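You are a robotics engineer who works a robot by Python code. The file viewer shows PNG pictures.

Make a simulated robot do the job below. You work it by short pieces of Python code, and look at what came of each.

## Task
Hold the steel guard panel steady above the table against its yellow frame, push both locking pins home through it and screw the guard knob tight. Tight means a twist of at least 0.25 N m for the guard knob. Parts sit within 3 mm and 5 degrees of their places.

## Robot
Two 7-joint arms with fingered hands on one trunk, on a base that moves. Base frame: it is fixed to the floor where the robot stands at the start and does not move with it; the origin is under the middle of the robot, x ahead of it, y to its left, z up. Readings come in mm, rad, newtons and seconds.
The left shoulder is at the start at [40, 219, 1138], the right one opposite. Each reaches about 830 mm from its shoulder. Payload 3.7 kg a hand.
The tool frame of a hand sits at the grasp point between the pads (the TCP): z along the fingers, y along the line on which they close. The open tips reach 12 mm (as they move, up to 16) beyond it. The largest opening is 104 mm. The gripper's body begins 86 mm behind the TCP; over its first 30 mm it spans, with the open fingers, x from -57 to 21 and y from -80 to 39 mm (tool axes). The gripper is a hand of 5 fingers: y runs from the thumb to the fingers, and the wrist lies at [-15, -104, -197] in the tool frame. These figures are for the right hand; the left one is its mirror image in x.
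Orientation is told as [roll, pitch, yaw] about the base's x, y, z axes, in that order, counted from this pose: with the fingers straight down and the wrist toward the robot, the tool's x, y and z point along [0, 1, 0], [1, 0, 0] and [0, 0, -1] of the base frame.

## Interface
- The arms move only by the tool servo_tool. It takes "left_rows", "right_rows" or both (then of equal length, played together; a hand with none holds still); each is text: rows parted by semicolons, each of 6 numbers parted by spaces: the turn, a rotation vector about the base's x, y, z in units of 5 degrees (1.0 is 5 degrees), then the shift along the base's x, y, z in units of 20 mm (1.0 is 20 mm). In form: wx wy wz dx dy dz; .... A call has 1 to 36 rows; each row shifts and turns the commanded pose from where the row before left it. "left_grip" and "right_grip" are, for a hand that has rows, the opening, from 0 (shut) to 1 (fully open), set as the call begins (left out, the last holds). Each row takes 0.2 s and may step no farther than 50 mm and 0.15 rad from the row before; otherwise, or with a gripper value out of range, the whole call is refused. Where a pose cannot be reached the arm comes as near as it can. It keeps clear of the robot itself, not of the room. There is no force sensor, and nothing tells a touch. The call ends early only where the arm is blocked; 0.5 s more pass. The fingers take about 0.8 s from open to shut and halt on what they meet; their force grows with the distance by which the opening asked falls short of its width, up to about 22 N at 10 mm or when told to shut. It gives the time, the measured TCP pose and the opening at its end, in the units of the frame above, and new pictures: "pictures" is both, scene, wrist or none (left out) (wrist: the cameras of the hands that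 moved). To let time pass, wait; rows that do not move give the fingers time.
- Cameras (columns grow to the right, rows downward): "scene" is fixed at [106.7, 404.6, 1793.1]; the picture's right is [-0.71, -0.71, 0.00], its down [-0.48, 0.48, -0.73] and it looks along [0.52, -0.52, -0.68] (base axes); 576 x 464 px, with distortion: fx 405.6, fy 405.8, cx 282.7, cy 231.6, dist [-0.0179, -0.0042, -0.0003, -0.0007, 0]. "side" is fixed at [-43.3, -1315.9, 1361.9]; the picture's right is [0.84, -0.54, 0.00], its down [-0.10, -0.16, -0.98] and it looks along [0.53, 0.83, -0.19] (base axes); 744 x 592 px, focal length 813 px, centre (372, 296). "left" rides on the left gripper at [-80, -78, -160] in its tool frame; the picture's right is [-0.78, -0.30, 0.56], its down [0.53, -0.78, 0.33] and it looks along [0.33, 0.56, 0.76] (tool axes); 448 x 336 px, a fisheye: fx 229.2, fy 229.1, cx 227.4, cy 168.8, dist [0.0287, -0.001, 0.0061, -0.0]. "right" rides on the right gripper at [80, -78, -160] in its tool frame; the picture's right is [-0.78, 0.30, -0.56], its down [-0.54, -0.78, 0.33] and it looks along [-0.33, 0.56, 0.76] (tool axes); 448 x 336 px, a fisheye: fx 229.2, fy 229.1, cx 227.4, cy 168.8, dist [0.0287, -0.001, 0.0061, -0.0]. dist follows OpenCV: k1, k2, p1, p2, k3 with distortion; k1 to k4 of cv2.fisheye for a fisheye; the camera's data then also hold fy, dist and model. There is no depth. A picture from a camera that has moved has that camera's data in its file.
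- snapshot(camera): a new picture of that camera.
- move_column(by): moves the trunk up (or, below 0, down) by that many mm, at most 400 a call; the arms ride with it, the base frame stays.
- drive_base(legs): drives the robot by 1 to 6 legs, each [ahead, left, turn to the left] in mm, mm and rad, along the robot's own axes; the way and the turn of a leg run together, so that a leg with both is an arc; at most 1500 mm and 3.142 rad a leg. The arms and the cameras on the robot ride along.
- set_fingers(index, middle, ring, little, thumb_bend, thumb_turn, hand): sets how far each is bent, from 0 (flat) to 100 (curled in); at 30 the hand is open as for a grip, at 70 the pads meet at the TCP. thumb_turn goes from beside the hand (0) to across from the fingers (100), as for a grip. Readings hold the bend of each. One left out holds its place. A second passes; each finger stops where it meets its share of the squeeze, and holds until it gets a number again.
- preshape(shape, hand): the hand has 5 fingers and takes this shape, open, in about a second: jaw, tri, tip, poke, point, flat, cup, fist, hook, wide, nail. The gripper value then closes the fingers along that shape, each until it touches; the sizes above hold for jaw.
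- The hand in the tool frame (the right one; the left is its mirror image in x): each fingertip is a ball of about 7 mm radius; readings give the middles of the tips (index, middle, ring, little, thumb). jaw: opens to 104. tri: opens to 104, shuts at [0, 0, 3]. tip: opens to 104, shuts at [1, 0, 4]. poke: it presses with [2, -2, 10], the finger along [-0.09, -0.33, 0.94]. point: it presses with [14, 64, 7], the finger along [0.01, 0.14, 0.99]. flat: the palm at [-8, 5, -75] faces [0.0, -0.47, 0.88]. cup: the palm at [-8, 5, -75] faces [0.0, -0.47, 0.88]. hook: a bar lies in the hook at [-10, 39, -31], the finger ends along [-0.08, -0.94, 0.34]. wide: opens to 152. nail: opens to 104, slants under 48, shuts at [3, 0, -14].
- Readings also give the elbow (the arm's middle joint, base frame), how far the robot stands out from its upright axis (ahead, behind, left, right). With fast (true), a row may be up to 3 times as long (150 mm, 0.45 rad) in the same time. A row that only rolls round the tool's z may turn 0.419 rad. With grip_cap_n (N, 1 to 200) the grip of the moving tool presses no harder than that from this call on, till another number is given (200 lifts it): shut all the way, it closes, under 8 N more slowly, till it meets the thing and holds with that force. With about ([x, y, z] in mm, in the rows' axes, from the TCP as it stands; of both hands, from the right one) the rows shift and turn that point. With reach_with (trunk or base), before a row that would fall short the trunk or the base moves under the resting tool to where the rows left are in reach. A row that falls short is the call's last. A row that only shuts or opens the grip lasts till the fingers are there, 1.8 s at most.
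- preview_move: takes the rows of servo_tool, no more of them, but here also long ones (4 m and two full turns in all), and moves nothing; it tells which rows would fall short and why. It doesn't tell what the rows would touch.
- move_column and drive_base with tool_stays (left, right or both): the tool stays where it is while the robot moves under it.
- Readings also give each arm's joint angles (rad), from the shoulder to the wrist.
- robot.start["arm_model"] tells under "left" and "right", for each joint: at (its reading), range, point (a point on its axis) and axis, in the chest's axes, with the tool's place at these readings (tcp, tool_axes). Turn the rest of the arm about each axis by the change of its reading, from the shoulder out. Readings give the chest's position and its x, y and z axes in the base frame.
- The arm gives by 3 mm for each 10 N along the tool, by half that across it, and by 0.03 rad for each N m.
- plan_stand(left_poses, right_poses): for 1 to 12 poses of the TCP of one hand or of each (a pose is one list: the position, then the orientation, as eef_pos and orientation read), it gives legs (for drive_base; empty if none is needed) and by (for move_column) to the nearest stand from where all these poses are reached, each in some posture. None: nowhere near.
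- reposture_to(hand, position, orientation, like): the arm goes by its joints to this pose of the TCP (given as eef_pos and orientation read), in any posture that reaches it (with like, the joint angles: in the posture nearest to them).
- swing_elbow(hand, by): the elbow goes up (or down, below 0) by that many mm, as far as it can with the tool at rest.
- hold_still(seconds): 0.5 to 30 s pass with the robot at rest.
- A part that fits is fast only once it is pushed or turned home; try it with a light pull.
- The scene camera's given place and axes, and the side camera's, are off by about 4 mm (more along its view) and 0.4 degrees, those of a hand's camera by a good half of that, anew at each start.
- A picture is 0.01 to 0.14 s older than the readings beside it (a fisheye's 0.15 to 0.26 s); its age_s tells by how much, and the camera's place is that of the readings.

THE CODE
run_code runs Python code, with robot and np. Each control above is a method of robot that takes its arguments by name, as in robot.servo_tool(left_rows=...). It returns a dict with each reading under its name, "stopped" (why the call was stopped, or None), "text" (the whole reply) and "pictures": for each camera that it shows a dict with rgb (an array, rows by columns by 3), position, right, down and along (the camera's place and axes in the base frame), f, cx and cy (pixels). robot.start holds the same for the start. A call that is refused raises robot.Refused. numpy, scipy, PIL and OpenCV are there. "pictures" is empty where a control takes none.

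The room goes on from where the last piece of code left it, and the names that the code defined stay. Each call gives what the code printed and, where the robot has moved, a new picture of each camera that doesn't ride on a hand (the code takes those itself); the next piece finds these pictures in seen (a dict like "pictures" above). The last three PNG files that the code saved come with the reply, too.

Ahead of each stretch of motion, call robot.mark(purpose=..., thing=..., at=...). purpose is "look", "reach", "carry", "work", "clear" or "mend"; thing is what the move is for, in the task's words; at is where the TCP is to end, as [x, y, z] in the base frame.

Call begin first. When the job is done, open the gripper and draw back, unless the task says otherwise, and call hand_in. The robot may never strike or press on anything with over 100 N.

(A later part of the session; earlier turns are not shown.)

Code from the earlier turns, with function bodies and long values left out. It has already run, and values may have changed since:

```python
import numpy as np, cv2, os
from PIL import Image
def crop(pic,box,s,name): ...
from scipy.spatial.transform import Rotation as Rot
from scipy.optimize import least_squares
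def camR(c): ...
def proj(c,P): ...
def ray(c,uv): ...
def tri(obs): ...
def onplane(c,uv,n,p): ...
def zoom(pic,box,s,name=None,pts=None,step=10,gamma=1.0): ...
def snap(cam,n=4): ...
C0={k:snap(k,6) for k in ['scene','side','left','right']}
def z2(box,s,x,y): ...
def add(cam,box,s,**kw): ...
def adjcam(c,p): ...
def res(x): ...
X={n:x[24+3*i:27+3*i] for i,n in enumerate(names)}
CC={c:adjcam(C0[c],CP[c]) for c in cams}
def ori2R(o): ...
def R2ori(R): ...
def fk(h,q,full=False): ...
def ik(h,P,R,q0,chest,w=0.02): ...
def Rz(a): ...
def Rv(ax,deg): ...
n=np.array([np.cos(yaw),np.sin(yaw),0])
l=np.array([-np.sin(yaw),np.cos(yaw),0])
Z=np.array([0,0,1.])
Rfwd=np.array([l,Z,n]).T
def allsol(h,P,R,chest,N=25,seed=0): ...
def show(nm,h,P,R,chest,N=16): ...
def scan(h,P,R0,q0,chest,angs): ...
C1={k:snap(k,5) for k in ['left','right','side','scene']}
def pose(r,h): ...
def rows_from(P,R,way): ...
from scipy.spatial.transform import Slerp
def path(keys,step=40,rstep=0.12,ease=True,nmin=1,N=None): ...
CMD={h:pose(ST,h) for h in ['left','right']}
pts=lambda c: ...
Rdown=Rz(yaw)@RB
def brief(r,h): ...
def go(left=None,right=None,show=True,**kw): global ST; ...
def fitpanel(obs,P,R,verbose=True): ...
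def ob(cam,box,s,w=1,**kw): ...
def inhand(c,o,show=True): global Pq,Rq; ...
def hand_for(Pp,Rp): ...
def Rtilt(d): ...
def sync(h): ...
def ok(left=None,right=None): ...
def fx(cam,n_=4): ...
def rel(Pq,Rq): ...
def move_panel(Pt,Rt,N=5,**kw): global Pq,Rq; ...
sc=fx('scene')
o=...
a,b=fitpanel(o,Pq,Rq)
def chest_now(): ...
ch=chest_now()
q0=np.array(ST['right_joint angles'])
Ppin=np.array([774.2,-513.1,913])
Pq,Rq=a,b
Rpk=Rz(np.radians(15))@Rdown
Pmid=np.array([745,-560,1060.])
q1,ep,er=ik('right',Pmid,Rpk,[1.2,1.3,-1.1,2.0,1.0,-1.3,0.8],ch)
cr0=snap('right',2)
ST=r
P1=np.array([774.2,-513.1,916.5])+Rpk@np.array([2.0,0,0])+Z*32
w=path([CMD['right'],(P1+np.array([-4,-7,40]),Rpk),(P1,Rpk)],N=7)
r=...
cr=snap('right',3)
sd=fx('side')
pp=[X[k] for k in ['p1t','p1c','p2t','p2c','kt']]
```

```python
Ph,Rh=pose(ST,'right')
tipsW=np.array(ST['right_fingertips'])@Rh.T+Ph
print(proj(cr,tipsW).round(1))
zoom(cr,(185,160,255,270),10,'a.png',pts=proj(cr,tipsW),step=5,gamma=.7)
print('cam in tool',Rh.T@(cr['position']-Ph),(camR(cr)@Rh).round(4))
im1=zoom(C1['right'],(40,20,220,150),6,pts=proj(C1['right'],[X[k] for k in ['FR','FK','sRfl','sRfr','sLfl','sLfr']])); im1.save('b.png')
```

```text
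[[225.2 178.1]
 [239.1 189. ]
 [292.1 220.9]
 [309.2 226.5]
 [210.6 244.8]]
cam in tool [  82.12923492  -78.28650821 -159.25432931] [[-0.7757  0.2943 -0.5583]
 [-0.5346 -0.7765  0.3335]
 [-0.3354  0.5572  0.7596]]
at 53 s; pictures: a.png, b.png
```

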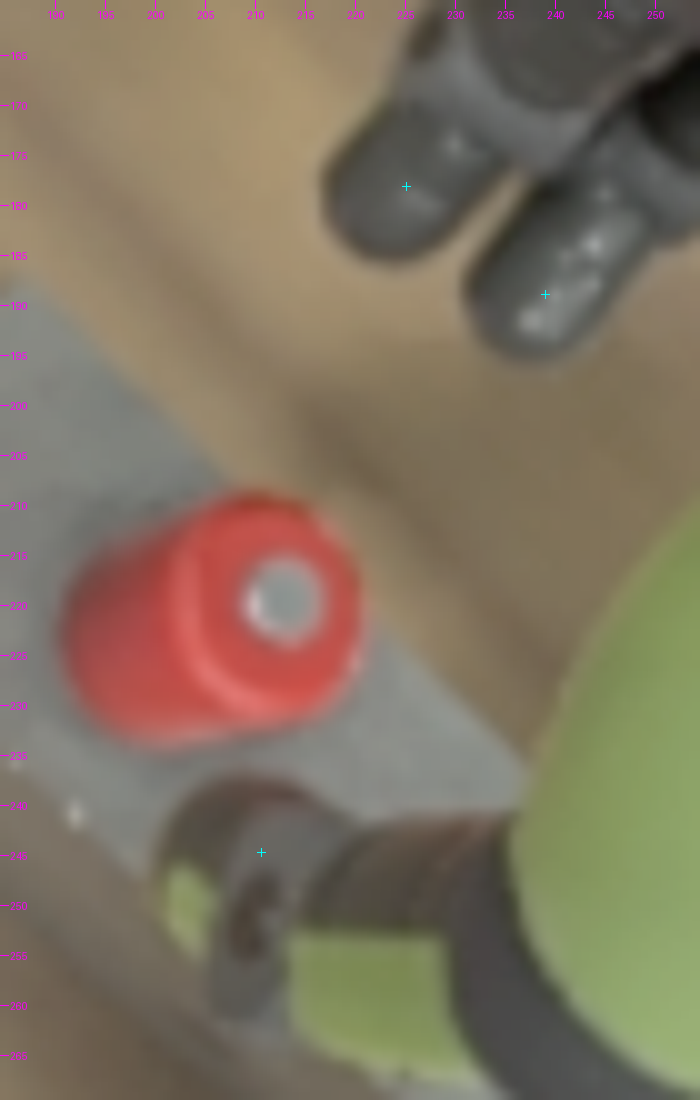

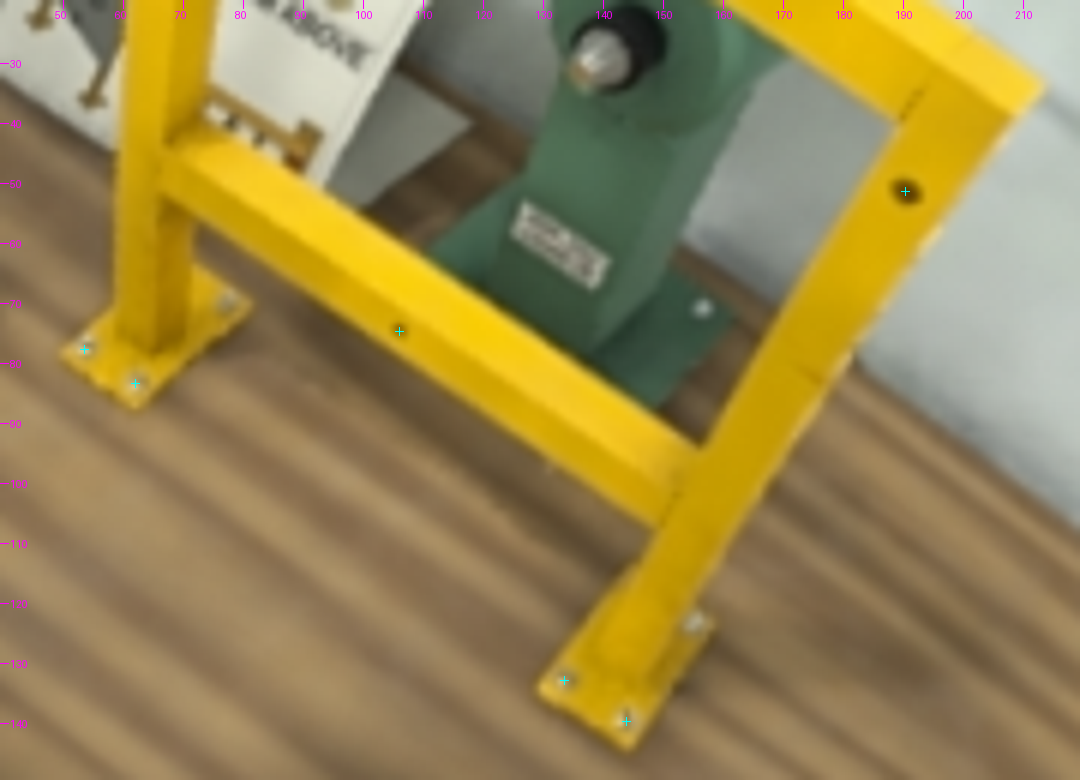

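```python
TC=dict(cr); TC.pop('rgb')
TC['position']=np.array([80,-78,-160.]); 
Mx=np.mean([camR(C0['right'])@pose(robot.start,'right')[1],camR(cr)@Rh],0); TC['right'],TC['down'],TC['along']=Mx
tipobs=[((9.1,30.9,3.4),(223.8,178.8)),((-8.7,30,4.3),(238.2,188.7)),((5.8,57.5,2.8),(234.6,157.5)),((-10.8,59.1,4.2),(247,166.2)),((-27.8,59.3,-.7),(261.6,172.8)),((-.4,-59.5,2.6),(196.5,280))]
print([ (proj(TC,p)[0]-uv).round(1) for p,uv in tipobs])
s=least_squares(lambda p:np.concatenate([(proj(adjcam(TC,p),q)[0]-uv)/.8 for q,uv in tipobs]+[p[:3]/.002,p[3:]/1.5]),np.zeros(6))
print(s.x); TCa=adjcam(TC,s.x)
print('pin in tool',onplane(TCa,(212.8,219.5),Z,(0,0,24.2)),onplane(TC,(212.8,219.5),Z,(0,0,24.2)))
for c_,uv in [(cr,(212.8,219.5)),(cr0,z2((120,100),4.5,190,413)),(cr0,z2((120,100),4.5,328,547))]:
    print(onplane(c_,uv,Z,(0,0,925.5)).round(1))
print(tri([(cr,(212.8,219.5)),(cr0,z2((120,100),4.5,190,413)),(CC['side'],z2((500,430),7,312,107))]))
```

```text
[array([-0.7, -1.5]), array([-1.1, -0.5]), array([-0.2, -0.3]), array([-0.4, -0.6]), array([ 0.3, -0.1]), array([ 0.8, -2.2])]
[ 5.14239441e-05  1.35809647e-04 -2.66979699e-04 -7.61880878e-02
  1.27004056e+00  9.86427419e-01]
pin in tool [-5.11539924 -0.49767685 24.2       ] [-5.5497647  -1.36416891 24.2       ]
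[ 773.6 -516.1  925.5]
[ 772.4 -515.4  925.5]
[ 779.5 -575.1  925.5]
(array([ 772.0804693 , -515.48437141,  926.95537137]), [array([-0.6,  0.3]), array([ 0.2, -0.1]), array([ 0.2, -0.1])])
at 53 s; pictures: none, as the robot has not moved
```

```python
P_,R_=CMD['right']; d=R_@np.array([-4.2,-2.0,0])
k1=(P_+d-Z*12,R_); k2=(P_+d-Z*33,R_)
r=go(right=path([CMD['right'],k1,k2],N=5))
cr1=snap('right',1); cr1=snap('right',2)
zoom(cr1,(180,160,280,270),8,'a.png',step=5,gamma=.8,pts=proj(TCa,[(0,1.2,z) for z in (-9,0,10,18)]+ST['right_fingertips']))
```

```text
right t 54.3 stop None pos [773.7, -515.3, 916.6] ori [0.003, 0.0, 0.376] open 46.7 tri
   bend [52.0, 52.0, 95.0, 96.0, 52.0, 100.0] tips [[9.1, 30.9, 3.4], [-8.7, 30.0, 4.3], [-24.8, -7.1, -54.8], [-36.2, -7.7, -61.7], [0.7, -30.9, 2.9]]
   q [0.766, 1.253, -0.782, 2.101, 1.061, -1.122, 0.534] elbow [472.5, -770.9, 1085.0] chest [290.7, -277.6, 1155.7]
   err [0.6 0.6 1.1] [ 0.16  0.06 -0.02]
at 54 s; pictures: scene, side, a.png
```

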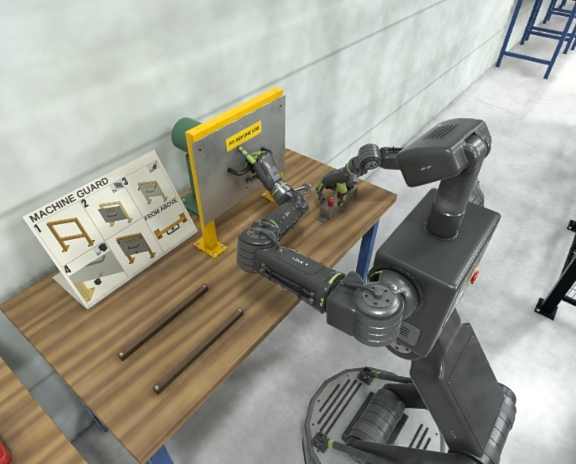

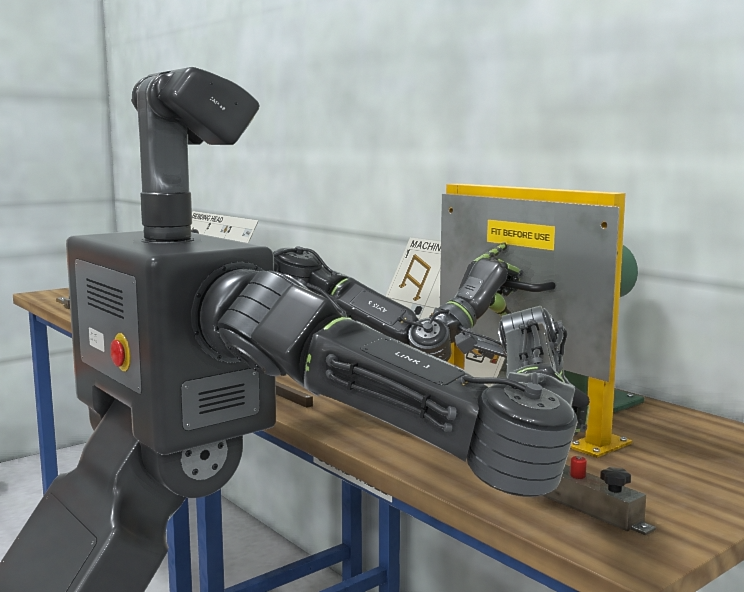

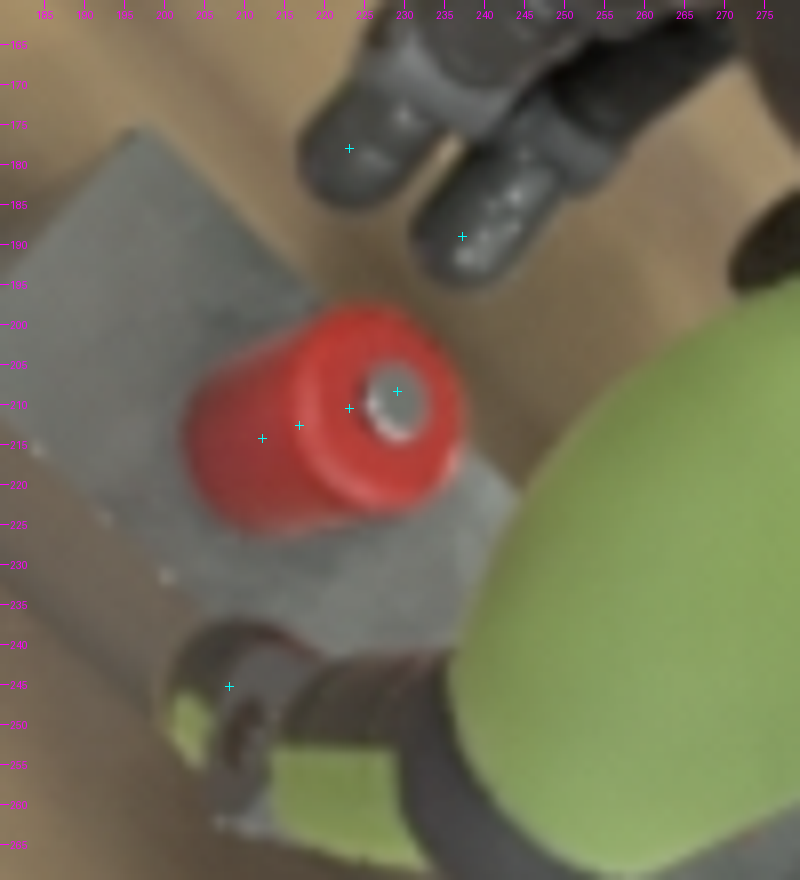

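```python
r=go(right=[CMD['right']],right_grip=0)
cr2=snap('right',1); cr2=snap('right',2)
zoom(cr2,(170,160,270,270),8,'a.png',step=5,gamma=.8,pts=proj(TCa,[(0,1.2,z) for z in (-9,0,10,18)]+ST['right_fingertips']))
if 14<r['right_opening']<26:
    P_,R_=CMD['right']
    robot.mark(purpose='carry',thing='first locking pin',at=list((X['FR']-20*n).round(0)))
    r=go(right=path([CMD['right'],(P_+Z*65,R_)],N=7))
    cr3=snap('right',1); cr3=snap('right',3)
    zoom(cr3,(170,160,270,270),8,'b.png',step=5,gamma=.8,pts=proj(TCa,[(0,1.2,z) for z in (-9,0,10,18,30,40,50)]))
```

```text
right t 56.4 stop None pos [773.3, -515.7, 916.3] ori [0.003, 0.0, 0.376] open 14.0 tri
   bend [66.0, 66.0, 98.0, 99.0, 63.0, 100.0] tips [[9.2, 12.2, 4.1], [-8.9, 12.4, 4.1], [-24.8, -7.4, -60.1], [-36.3, -7.8, -64.4], [1.1, -16.9, 3.0]]
   q [0.763, 1.255, -0.782, 2.103, 1.061, -1.121, 0.536] elbow [470.2, -775.1, 1086.4] chest [290.7, -277.5, 1155.7]
   err [0.2 0.2 0.8] [ 0.16  0.06 -0.02]
at 56 s; pictures: scene, side, a.png
```

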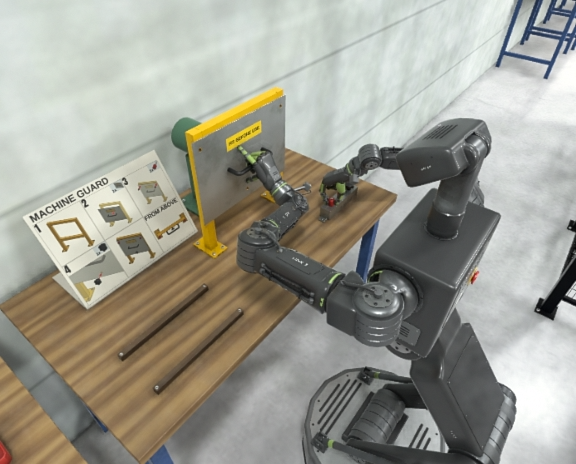

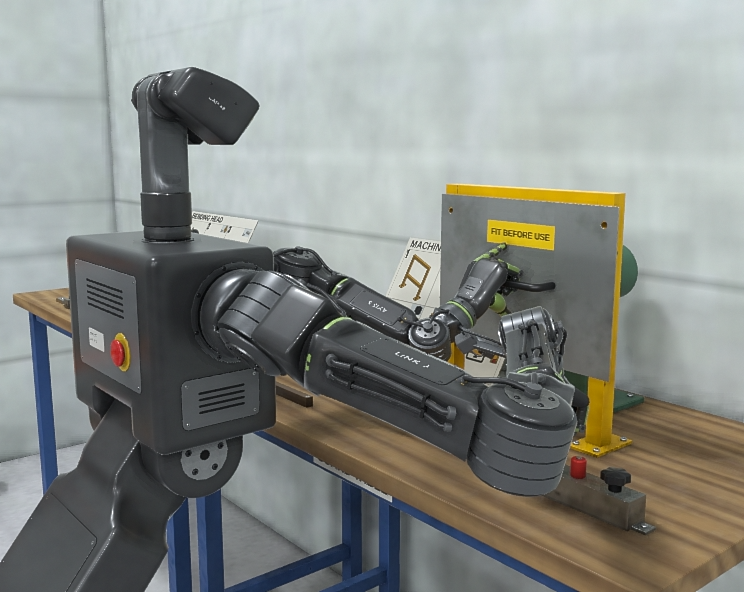

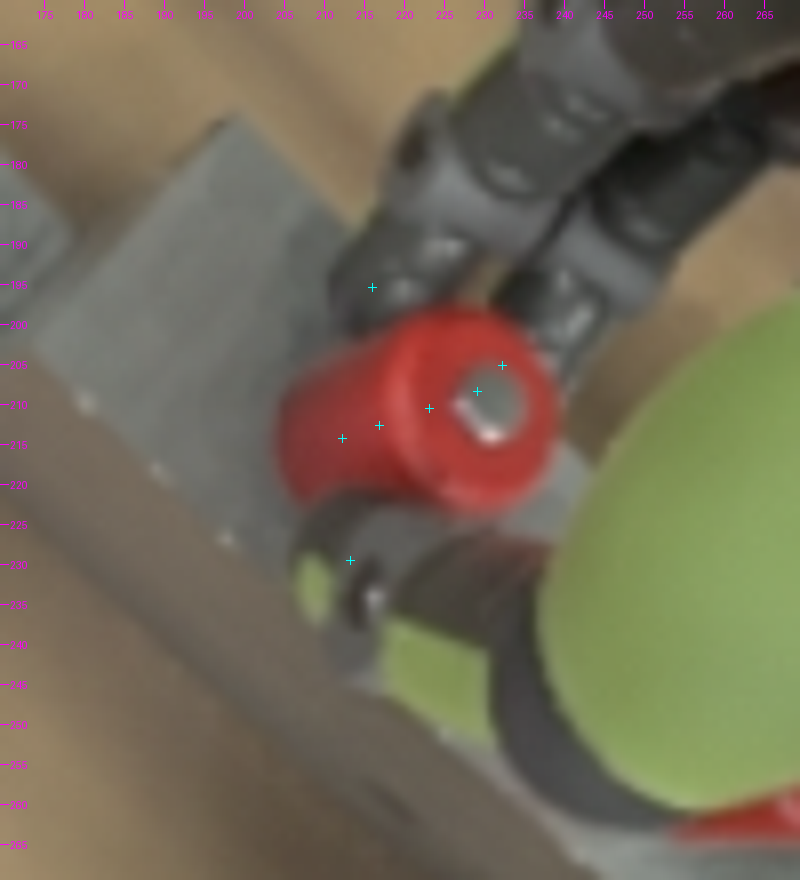

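```python
P_,R_=CMD['right']
robot.mark(purpose='carry',thing='first locking pin',at=list((X['FR']-20*n).round(0)))
r=go(right=path([CMD['right'],(P_+Z*65,R_)],N=7))
cr3=snap('right',1); cr3=snap('right',3)
zoom(cr3,(170,160,270,270),8,'b.png',step=5,gamma=.8,pts=proj(TCa,[(0,0,z) for z in (-9,0,10,18,30,40,50)]))
sc=fx('scene'); zoom(sc,(300,150,370,230),10,'a.png',step=5,gamma=.8)
```

```text
right t 58.3 stop None pos [773.5, -516.0, 981.4] ori [0.003, 0.0, 0.376] open 13.6 tri
   bend [66.0, 66.0, 100.0, 100.0, 63.0, 100.0] tips [[9.2, 12.2, 4.1], [-8.9, 12.4, 4.1], [-25.7, -4.0, -65.4], [-37.5, -5.6, -71.1], [1.1, -16.9, 3.0]]
   q [0.911, 1.237, -0.709, 2.107, 1.197, -1.299, 0.504] elbow [484.3, -767.3, 1095.0] chest [290.7, -277.6, 1155.7]
   err [ 0.4 -0.1  0.9] [ 0.16  0.06 -0.02]
at 58 s; pictures: scene, side, b.png, a.png
```

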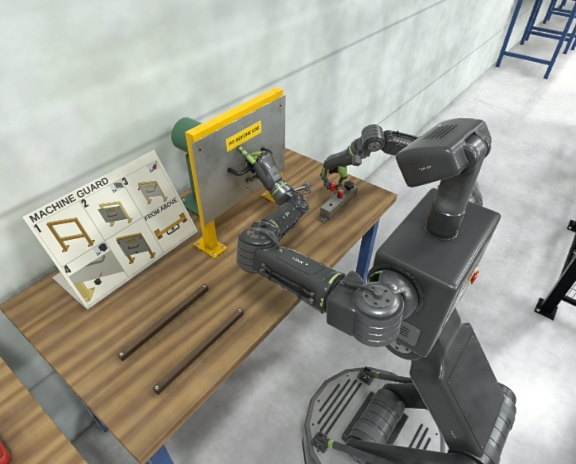

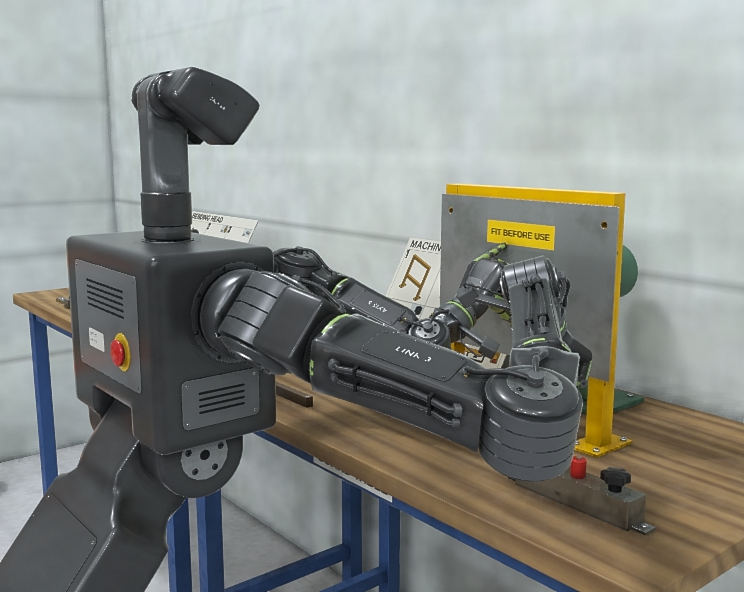

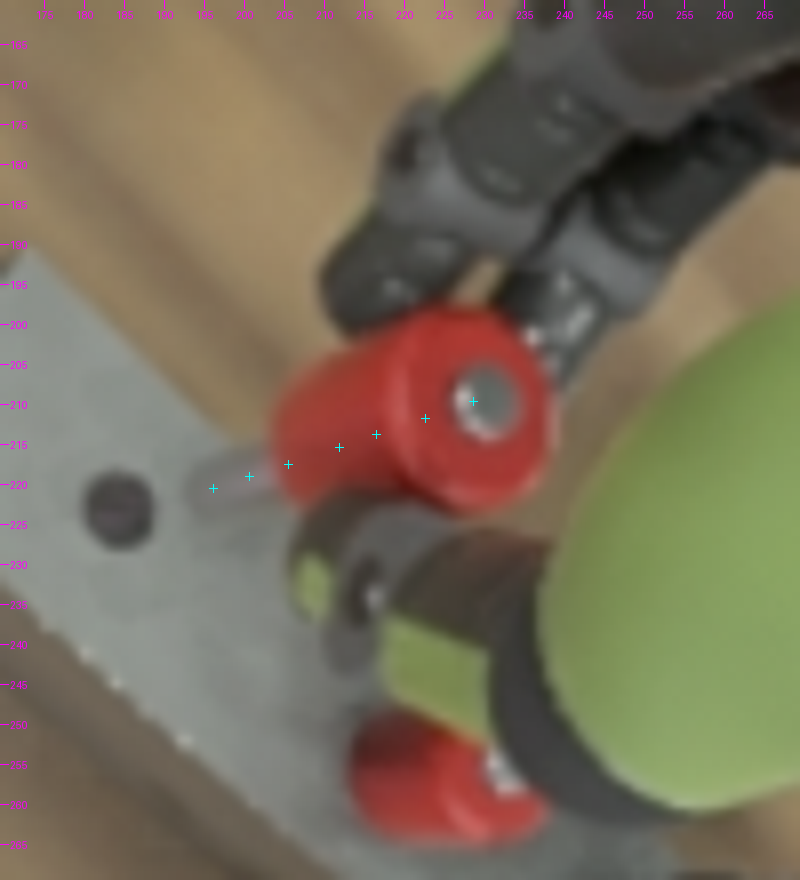

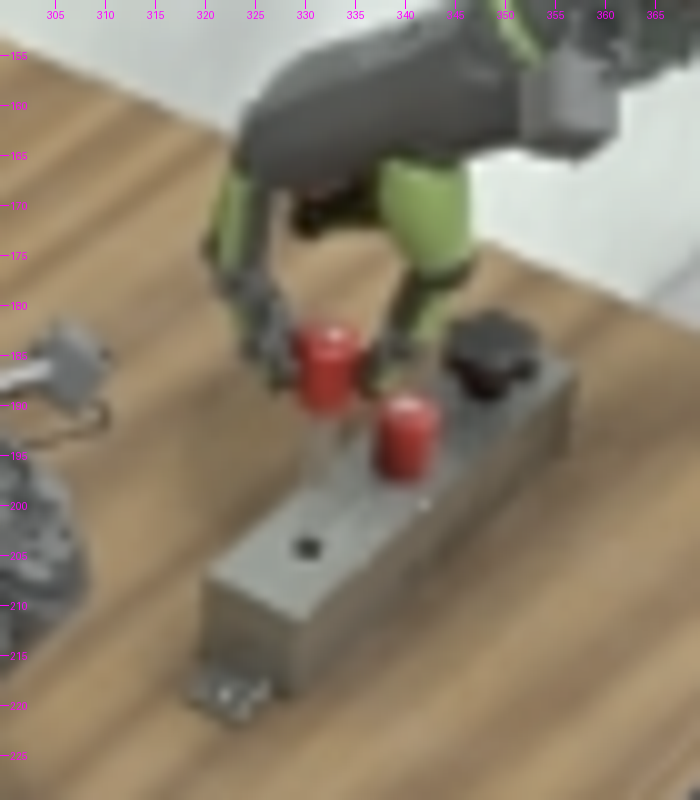

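```python
Rin=Rv(n,-15)@Rfwd
Pin0=X['FR']-68*n
mid=Slerp([0,1],Rot.from_matrix([CMD['right'][1],Rin]))(0.5).as_matrix()
w=path([CMD['right'],(np.array([830,-510,1115.]),mid),(Pin0,Rin)],step=30,rstep=0.11); print(len(w))
if ok(right=w+path([(Pin0,Rin),(Pin0+55*n,Rin)],N=3)):
    r=go(right=w); brief(r,'left')
    cr4=snap('right',1); cr4=snap('right',4); sd=fx('side'); sc=fx('scene'); cl=snap('left',3)
    zoom(cr4,(160,170,260,260),9,'a.png',step=5,gamma=.8,pts=proj(TCa,[(0,0,z) for z in (-9,18,50,66.5)]))
    zoom(sd,(550,195,630,255),12,'b.png',step=5,gamma=.8)
    zoom(cl,(260,0,380,80),8,'c.png',step=5,gamma=.8)
```

```text
17
right t 62.3 stop None pos [889.4, -450.9, 1230.1] ori [-1.554, -1.311, 1.672] open 13.7 tri
   bend [66.0, 66.0, 100.0, 100.0, 63.0, 100.0] tips [[7.4, 12.0, 3.8], [-8.9, 12.4, 4.1], [-25.7, -4.0, -65.4], [-37.5, -5.6, -71.1], [-1.5, -16.1, 2.6]]
   q [0.616, 0.799, -0.379, 2.077, -0.646, -0.463, 1.141] elbow [518.0, -691.0, 978.4] chest [291.1, -276.9, 1153.5]
   err [-0.5 -1.   0.8] [0.09 0.26 0.17]
left t 62.3 stop None pos [944.8, -283.6, 1118.3] ori [0.708, -1.428, -0.565] open 59.2 fingers
   bend [96.0, 97.0, 92.0, 33.0, 10.0, 100.0] tips [[-5.0, -16.5, -51.4], [8.7, -16.6, -52.6], [21.6, -23.8, -46.9], [43.3, 53.5, -17.0], [2.4, -74.8, -5.4]]
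   q [1.487, 0.019, -1.843, 1.339, -0.611, -1.499, 1.847] elbow [615.0, -30.5, 1123.0] chest [291.1, -276.9, 1153.5]
   err [-0.9 -2.8  0.9] [-0.13  0.65 -0.3 ]
at 62 s; pictures: scene, side, a.png, b.png, c.png
```

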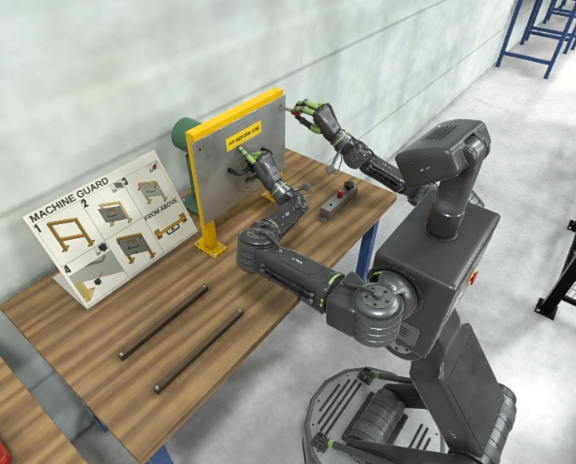

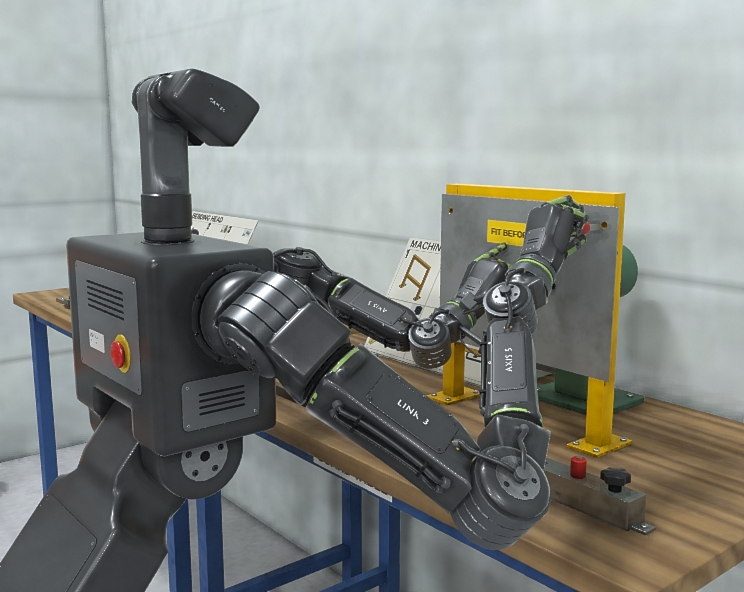

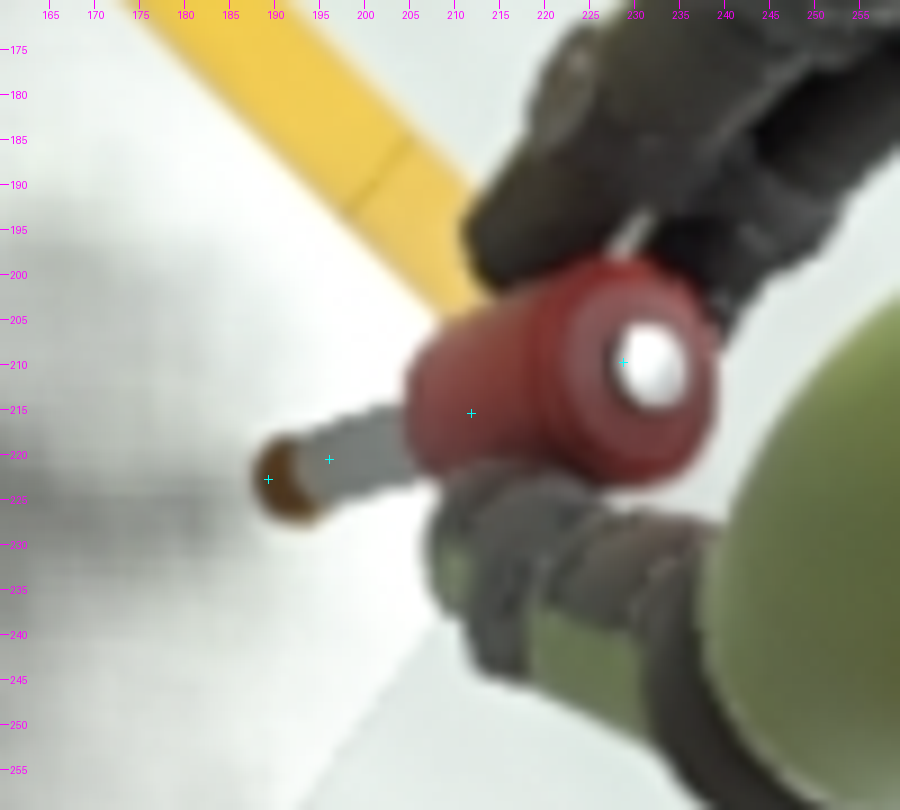

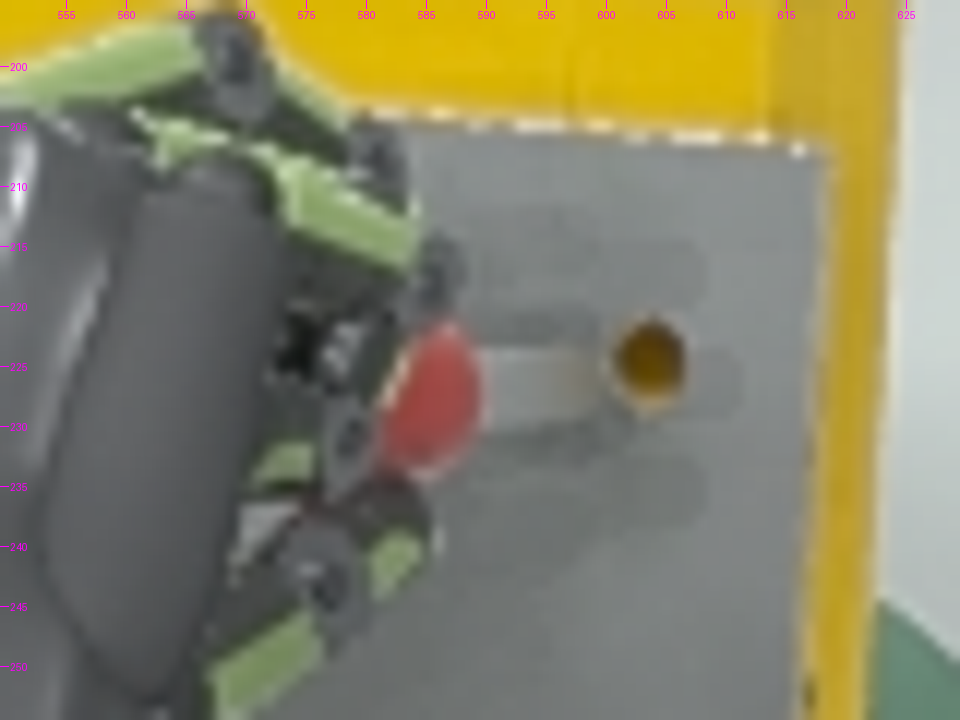

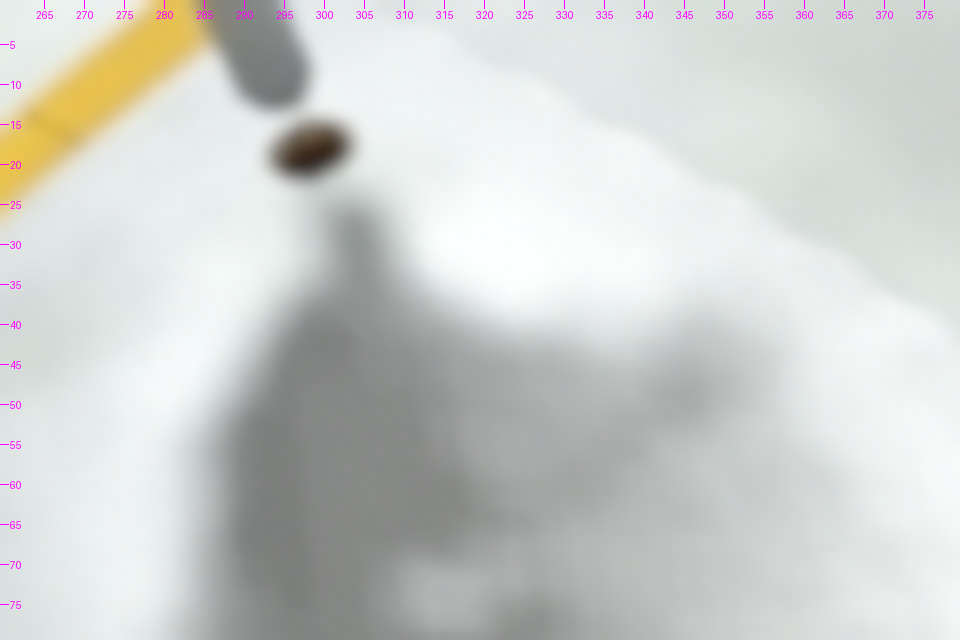

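```python
sd=fx('side',10); sc=fx('scene',10)
def zc(pic,box,s,name=None,pts=None,lo=None,hi=None,step=5):
    rgb=pic['rgb'].astype(float); sub=rgb[box[1]:box[3],box[0]:box[2]]
    lo=np.percentile(sub,2) if lo is None else lo; hi=np.percentile(sub,98) if hi is None else hi
    return zoom(np.clip((rgb-lo)/(hi-lo)*255,0,255).astype(np.uint8),box,s,name,pts,step)
axis=[X['FR']-d*n for d in (0,10,20,30,40,50,60,70)]
zc(sd,(578,212,614,240),26,'a.png',proj(sd,axis),60,150)
zc(sc,(274,96,306,120),28,'b.png',proj(sc,axis))
zc(cr4,(182,205,216,235),26,'c.png',None)
g=sd['rgb'].astype(float).mean(2); np.set_printoptions(linewidth=200,suppress=True); print(g[219:235,588:609].round(0).astype(int))
```

```text
[[101 106 103 108 108 111 112 111 110 110 111 109 107 108 109 110 111 112 111 113 116]
 [103 100 101 102 103 104 103 103 101 101 101 107 108 108 108 112 113 112 112 114 123]
 [ 98  98  96  96  94  91  91  89  95  94  94  94 104 103 106 110  89 115 125 123 122]
 [103  96  94  92  93  89  90  88  87  93  93  90 104  98  89  52  46  59 112 125 121]
 [103  96  95  92  92  91  88  88  96  94  90  90  97  87  47  37  35  36  58 126 123]
 [ 95 117 135 128 133 125 121 115 111 106  97  94  97  60  37  41  39  38  46 109 113]
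 [ 86 105 130 126 121 116 115 110 106 103  98  96 108  64  41  39  40  42  49 105 112]
 [ 82  87 126 120 118 116 113 111 106 102  97  93  98  85  53  45  45  49  58 106 111]
 [ 82  84 120 119 116 116 114 110 106 102  97  93  89 103  85  71  70  77  84 110 110]
 [ 81  84 120 119 118 116 112 109 105 103  98  94  84  85  97 109 111 109 105 107 107]
 [ 80  87 129 118 116 116 112 109 104 102  93  84  85  78  80 107 103  98 100 103 106]
 [ 82  96 117 107 105 100  97  87  85  83  76  80  88  86  83  94  94 106 108 111 113]
 [ 87  91  90  88  85  84  80  76  78  83  81  79  86  87  88  98  99 102 105 108 110]
 [ 97  94  91  88  86  84  81  81  85  84  81  79  84  86  96  99 101 103 104 107 109]
 [ 96  91  93  92  92  87  86  86  89  87  83  91  92  90  92  93  95  97  96 100 108]
 [ 88  92  89  93  92  97  98  96  95  95  93  96  94  92  92  94  96  98  99  99 102]]
at 62 s; pictures: a.png, b.png, c.png
```

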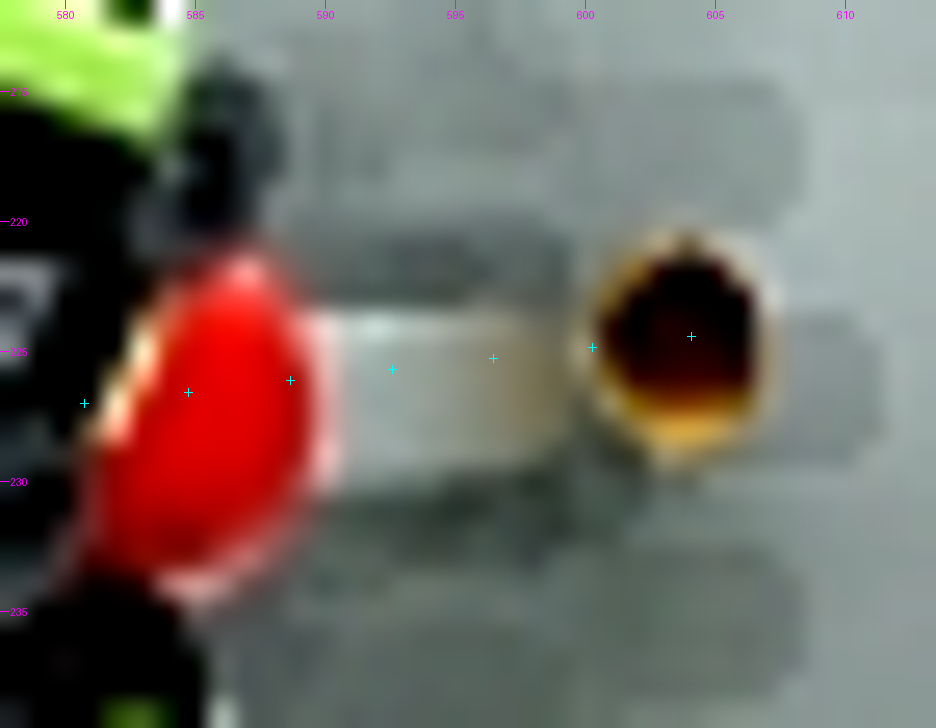

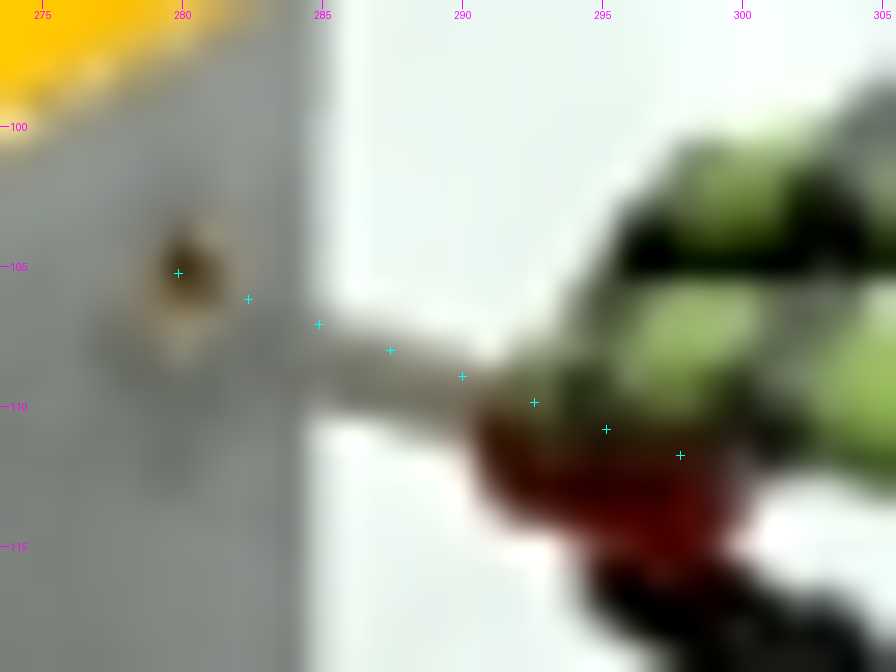

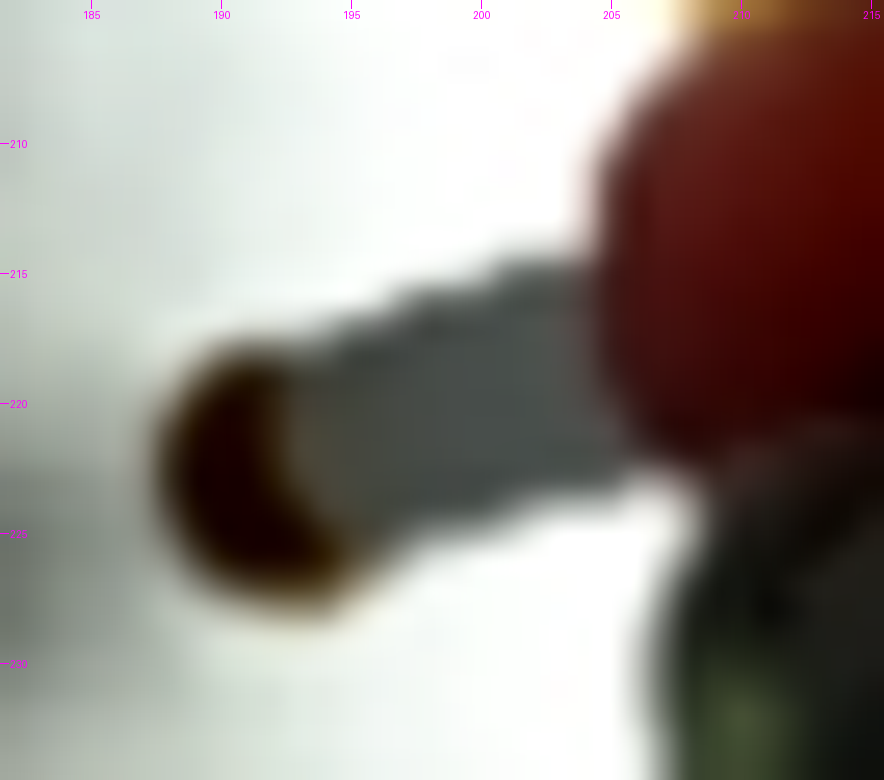

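```python
def axis_off(views,Hn):
    """views: (cam, hole_uv or None, [shaft uv], sigma_px, hole depth) -> offset (l,z) of the shaft axis from the hole"""
    A=[];b=[]
    for cam,huv,suv,sg,dep in views:
        H=Hn if huv is None else onplane(cam,huv,n,Hn-dep*n)
        for uv in suv:
            d=ray(cam,uv); m=np.cross(d,n); m/=np.linalg.norm(m)
            dist=np.linalg.norm(H-cam['position']); wgt=1/(sg*dist/cam['f']*np.sqrt(len(suv)))
            e=m@(cam['position']-H); print('  dir',np.round([m@l,m@Z],2),'off',round(e,2),'sig',round(1/wgt,2))
            A.append(wgt*np.array([m@l,m@Z])); b.append(wgt*e)
    x=np.linalg.lstsq(np.array(A),np.array(b),rcond=None)[0]; print('offset (l,z)',x.round(2)); return x
off=axis_off([(sd,None,[(596.5,226.4),(591,227.0)],.2,0),(sc,None,[(287.4,109.1)],.3,0),
  (cr4,(191.9,222.4),[(197,220.9),(203,219.1)],.3,0.7),(cl,(298.3,18.0),[(293.6,8.5)],.5,1.0)],X['FR'])
```

```text
dir [-0.17 -0.98] off 1.71 sig 0.46
  dir [-0.17 -0.98] off 1.69 sig 0.46
  dir [-0.52  0.86] off -3.06 sig 0.98
  dir [0.85 0.52] off -0.15 sig 0.47
  dir [0.85 0.52] off -0.3 sig 0.47
  dir [0.9  0.43] off 0.18 sig 0.55
offset (l,z) [ 1.1  -2.04]
at 62 s; pictures: none, as the robot has not moved
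```

```python
P_,R_=CMD['right']
robot.mark(purpose='work',thing='first locking pin',at=list((X['FR']-20*n).round(0)))
r=go(right=path([CMD['right'],(P_-1.1*l+2.0*Z+11*n,R_)],N=3))
cr4=snap('right',1); cr4=snap('right',4); sd=fx('side',8); sc=fx('scene',8); cl=snap('left',3)
zc(sd,(578,212,614,240),26,'a.png',proj(sd,axis),60,150)
zc(sc,(274,96,306,120),28,'b.png',proj(sc,axis))
i1=zc(cr4,(182,205,216,235),20); i2=zc(cl,(280,0,314,30),20)
Image.fromarray(np.hstack([np.array(i1),np.array(i2)])).save('c.png')
g=sd['rgb'].astype(float).mean(2); print(g[219:233,590:609].round(0).astype(int))
```

```text
right t 63.3 stop None pos [901.0, -450.8, 1231.3] ori [-1.554, -1.311, 1.675] open 13.7 tri
   bend [66.0, 66.0, 100.0, 100.0, 63.0, 100.0] tips [[7.4, 12.0, 3.8], [-8.9, 12.4, 4.1], [-25.7, -4.0, -65.4], [-37.5, -5.6, -71.1], [-1.5, -16.1, 2.6]]
   q [0.648, 0.777, -0.387, 2.033, -0.648, -0.44, 1.138] elbow [528.1, -685.7, 979.1] chest [291.2, -276.8, 1153.5]
   err [ 0. -1. -0.] [0.09 0.26 0.34]
[[ 87  74  82 102  98  93  91  93  90  89  93  91  92  93 101 106 108 109 113]
 [ 72  77 106  98  94  91  86  88  85  87  88  93  92  93  96 105 108 118 121]
 [ 86 104 108 103  93  84  88  86  85  85  86  89  83  83  71  95 108 112 119]
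 [ 99  92  94 100 114 101 108 104 108 103 100 101  85  75  55  58  94 112 108]
 [ 84  84  87  89 110 122 116 109 103  97  92  89  84  85  61  36  48 104 108]
 [ 77  81  84  84  91 122 116 110 104  99  93  87  83  82  64  33  38  98 108]
 [ 78  80  82  82  87 121 113 108 103  98  90  85  80  79  72  39  43  99 108]
 [ 79  81  83  82  86 121 112 109 103  98  91  86  81  77  65  45  52 100 107]
 [ 77  79  80  79  86 117 108 102  98  92  88  86  81  76  64  61  74 100 105]
 [ 76  78  80  82  95 116 106  93  86  81  78  72  68  67  73  81  88  95 102]
 [ 76  78  83  84  77  72  69  66  63  62  57  68  70  81  77  81  92 108 111]
 [ 77  82  88  88  74  70  68  66  66  62  66  69  70  70  77  80  92 106 108]
 [ 79  92 100  79  73  69  66  69  68  66  68  66  66  68  86  88  92  95  99]
 [114 102  79  74  78  75  77  78  76  74  74  81  81  82  88  87  90  94  97]]
at 63 s; pictures: scene, side, a.png, b.png, c.png
```

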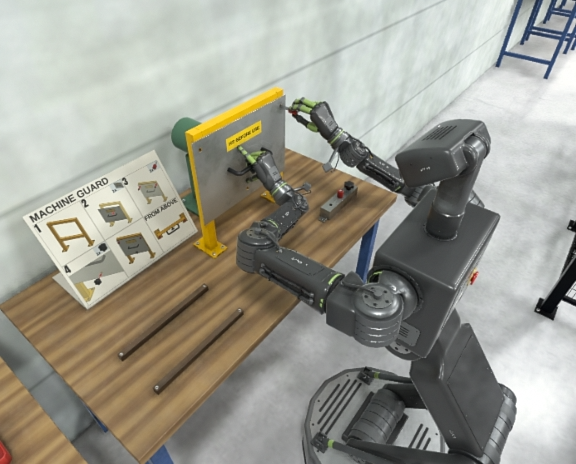

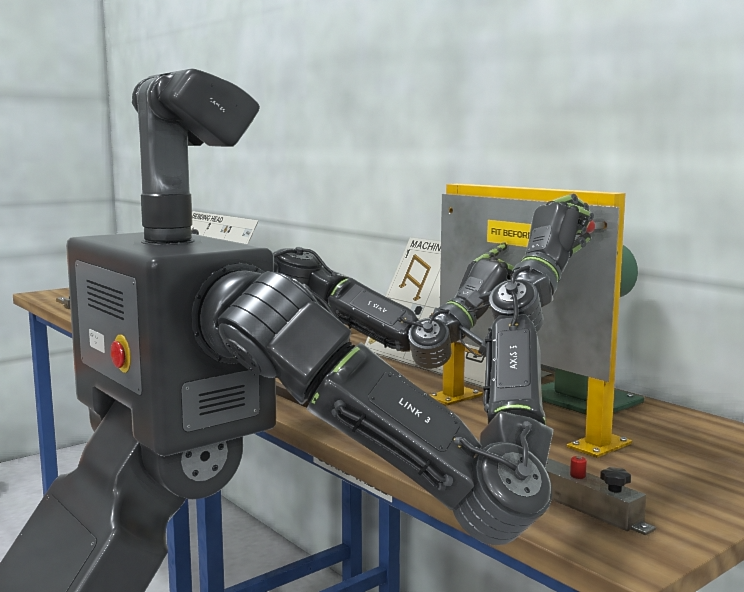

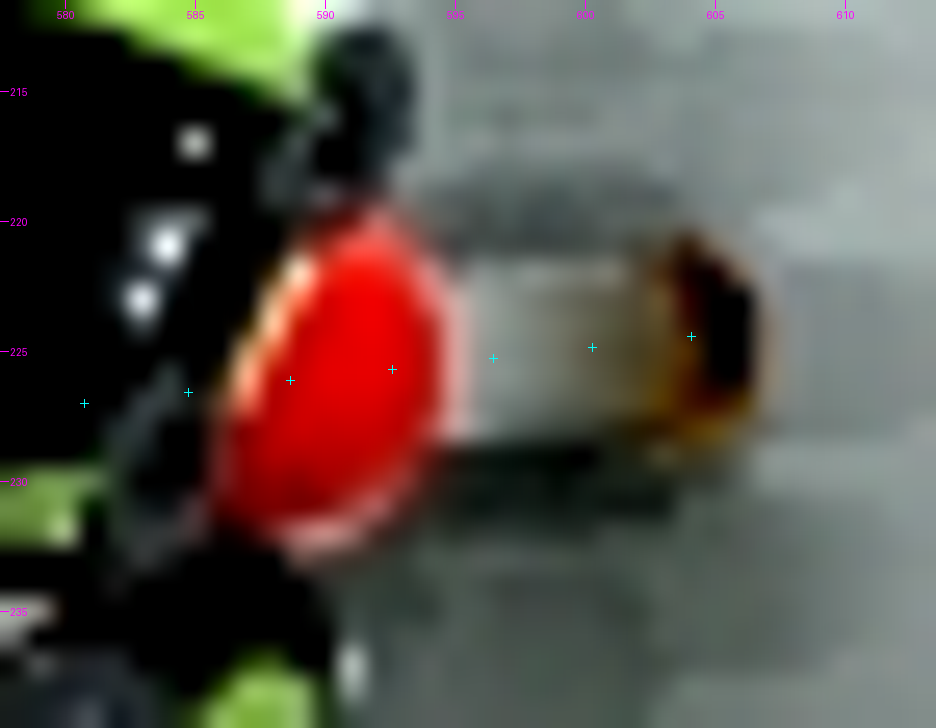

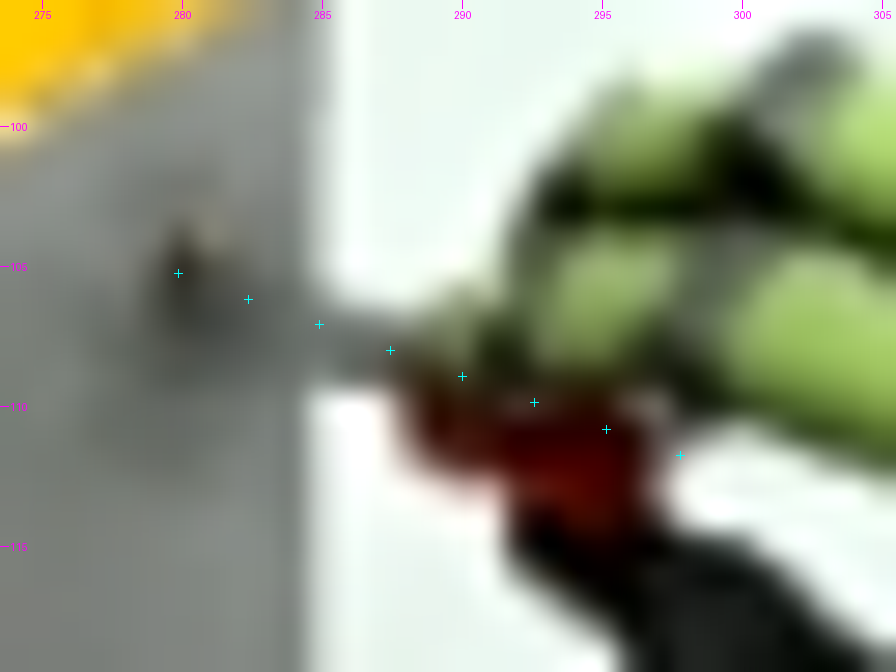

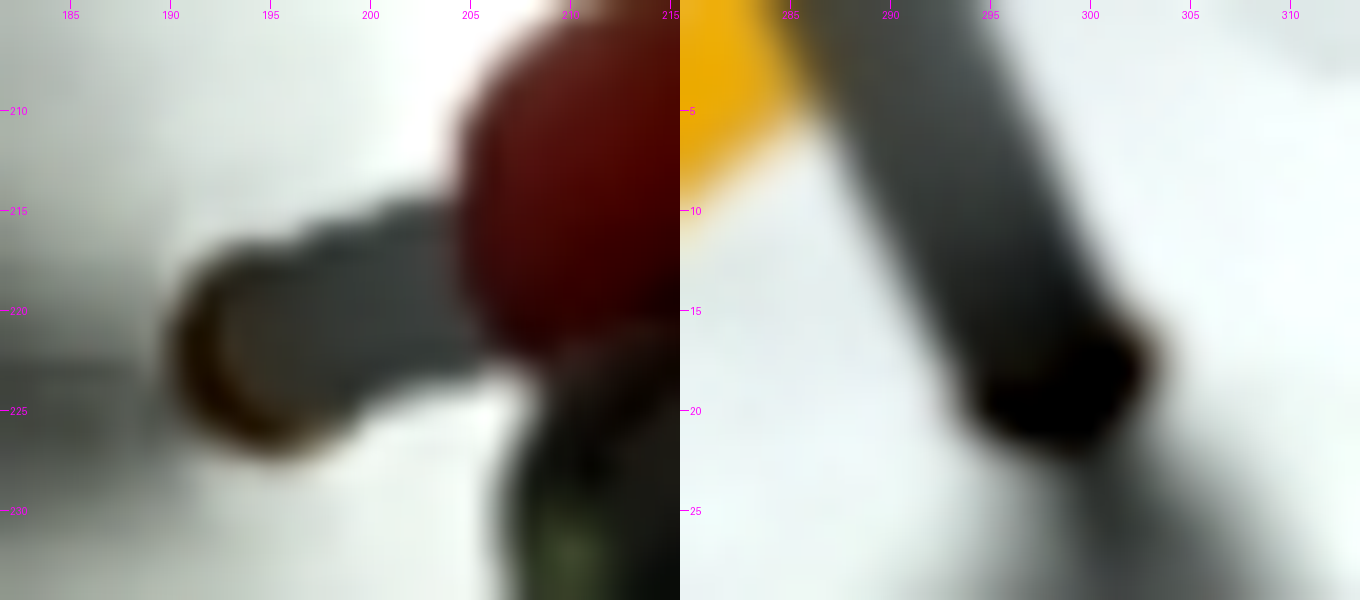

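```python
P_,R_=CMD['right']
def lin(h,d,N,R=None):
    P_,R_=CMD[h]; return path([CMD[h],(P_+d,R_ if R is None else R)],N=N,ease=False)
def depth(H): return round(float((H-pose(ST,'right')[0])@n),1)
r=go(right=lin('right',15*n,5)); print('TCP to frame',depth(X['FR']))
cr5=snap('right',1); cr5=snap('right',2); sd=fx('side',3)
i1=zoom(cr5,(180,190,250,240),10,step=5,gamma=.8); i2=zoom(sd,(570,200,630,250),10,step=5,gamma=.8)
Image.fromarray(np.hstack([np.array(i1),np.array(i2)])).save('c.png')
```

```text
right t 64.7 stop None pos [914.9, -448.6, 1230.9] ori [-1.556, -1.309, 1.675] open 13.6 tri
   bend [67.0, 66.0, 100.0, 100.0, 63.0, 100.0] tips [[8.4, 11.8, 3.7], [-8.9, 12.4, 4.1], [-25.7, -4.0, -65.4], [-37.5, -5.6, -71.1], [-1.5, -16.1, 2.6]]
   q [0.674, 0.745, -0.394, 1.974, -0.661, -0.403, 1.134] elbow [536.5, -675.2, 978.1] chest [290.7, -277.0, 1153.5]
   err [-1.  -0.6 -0.4] [-0.02  0.22  0.23]
TCP to frame 43.0
at 65 s; pictures: scene, side, c.png
```

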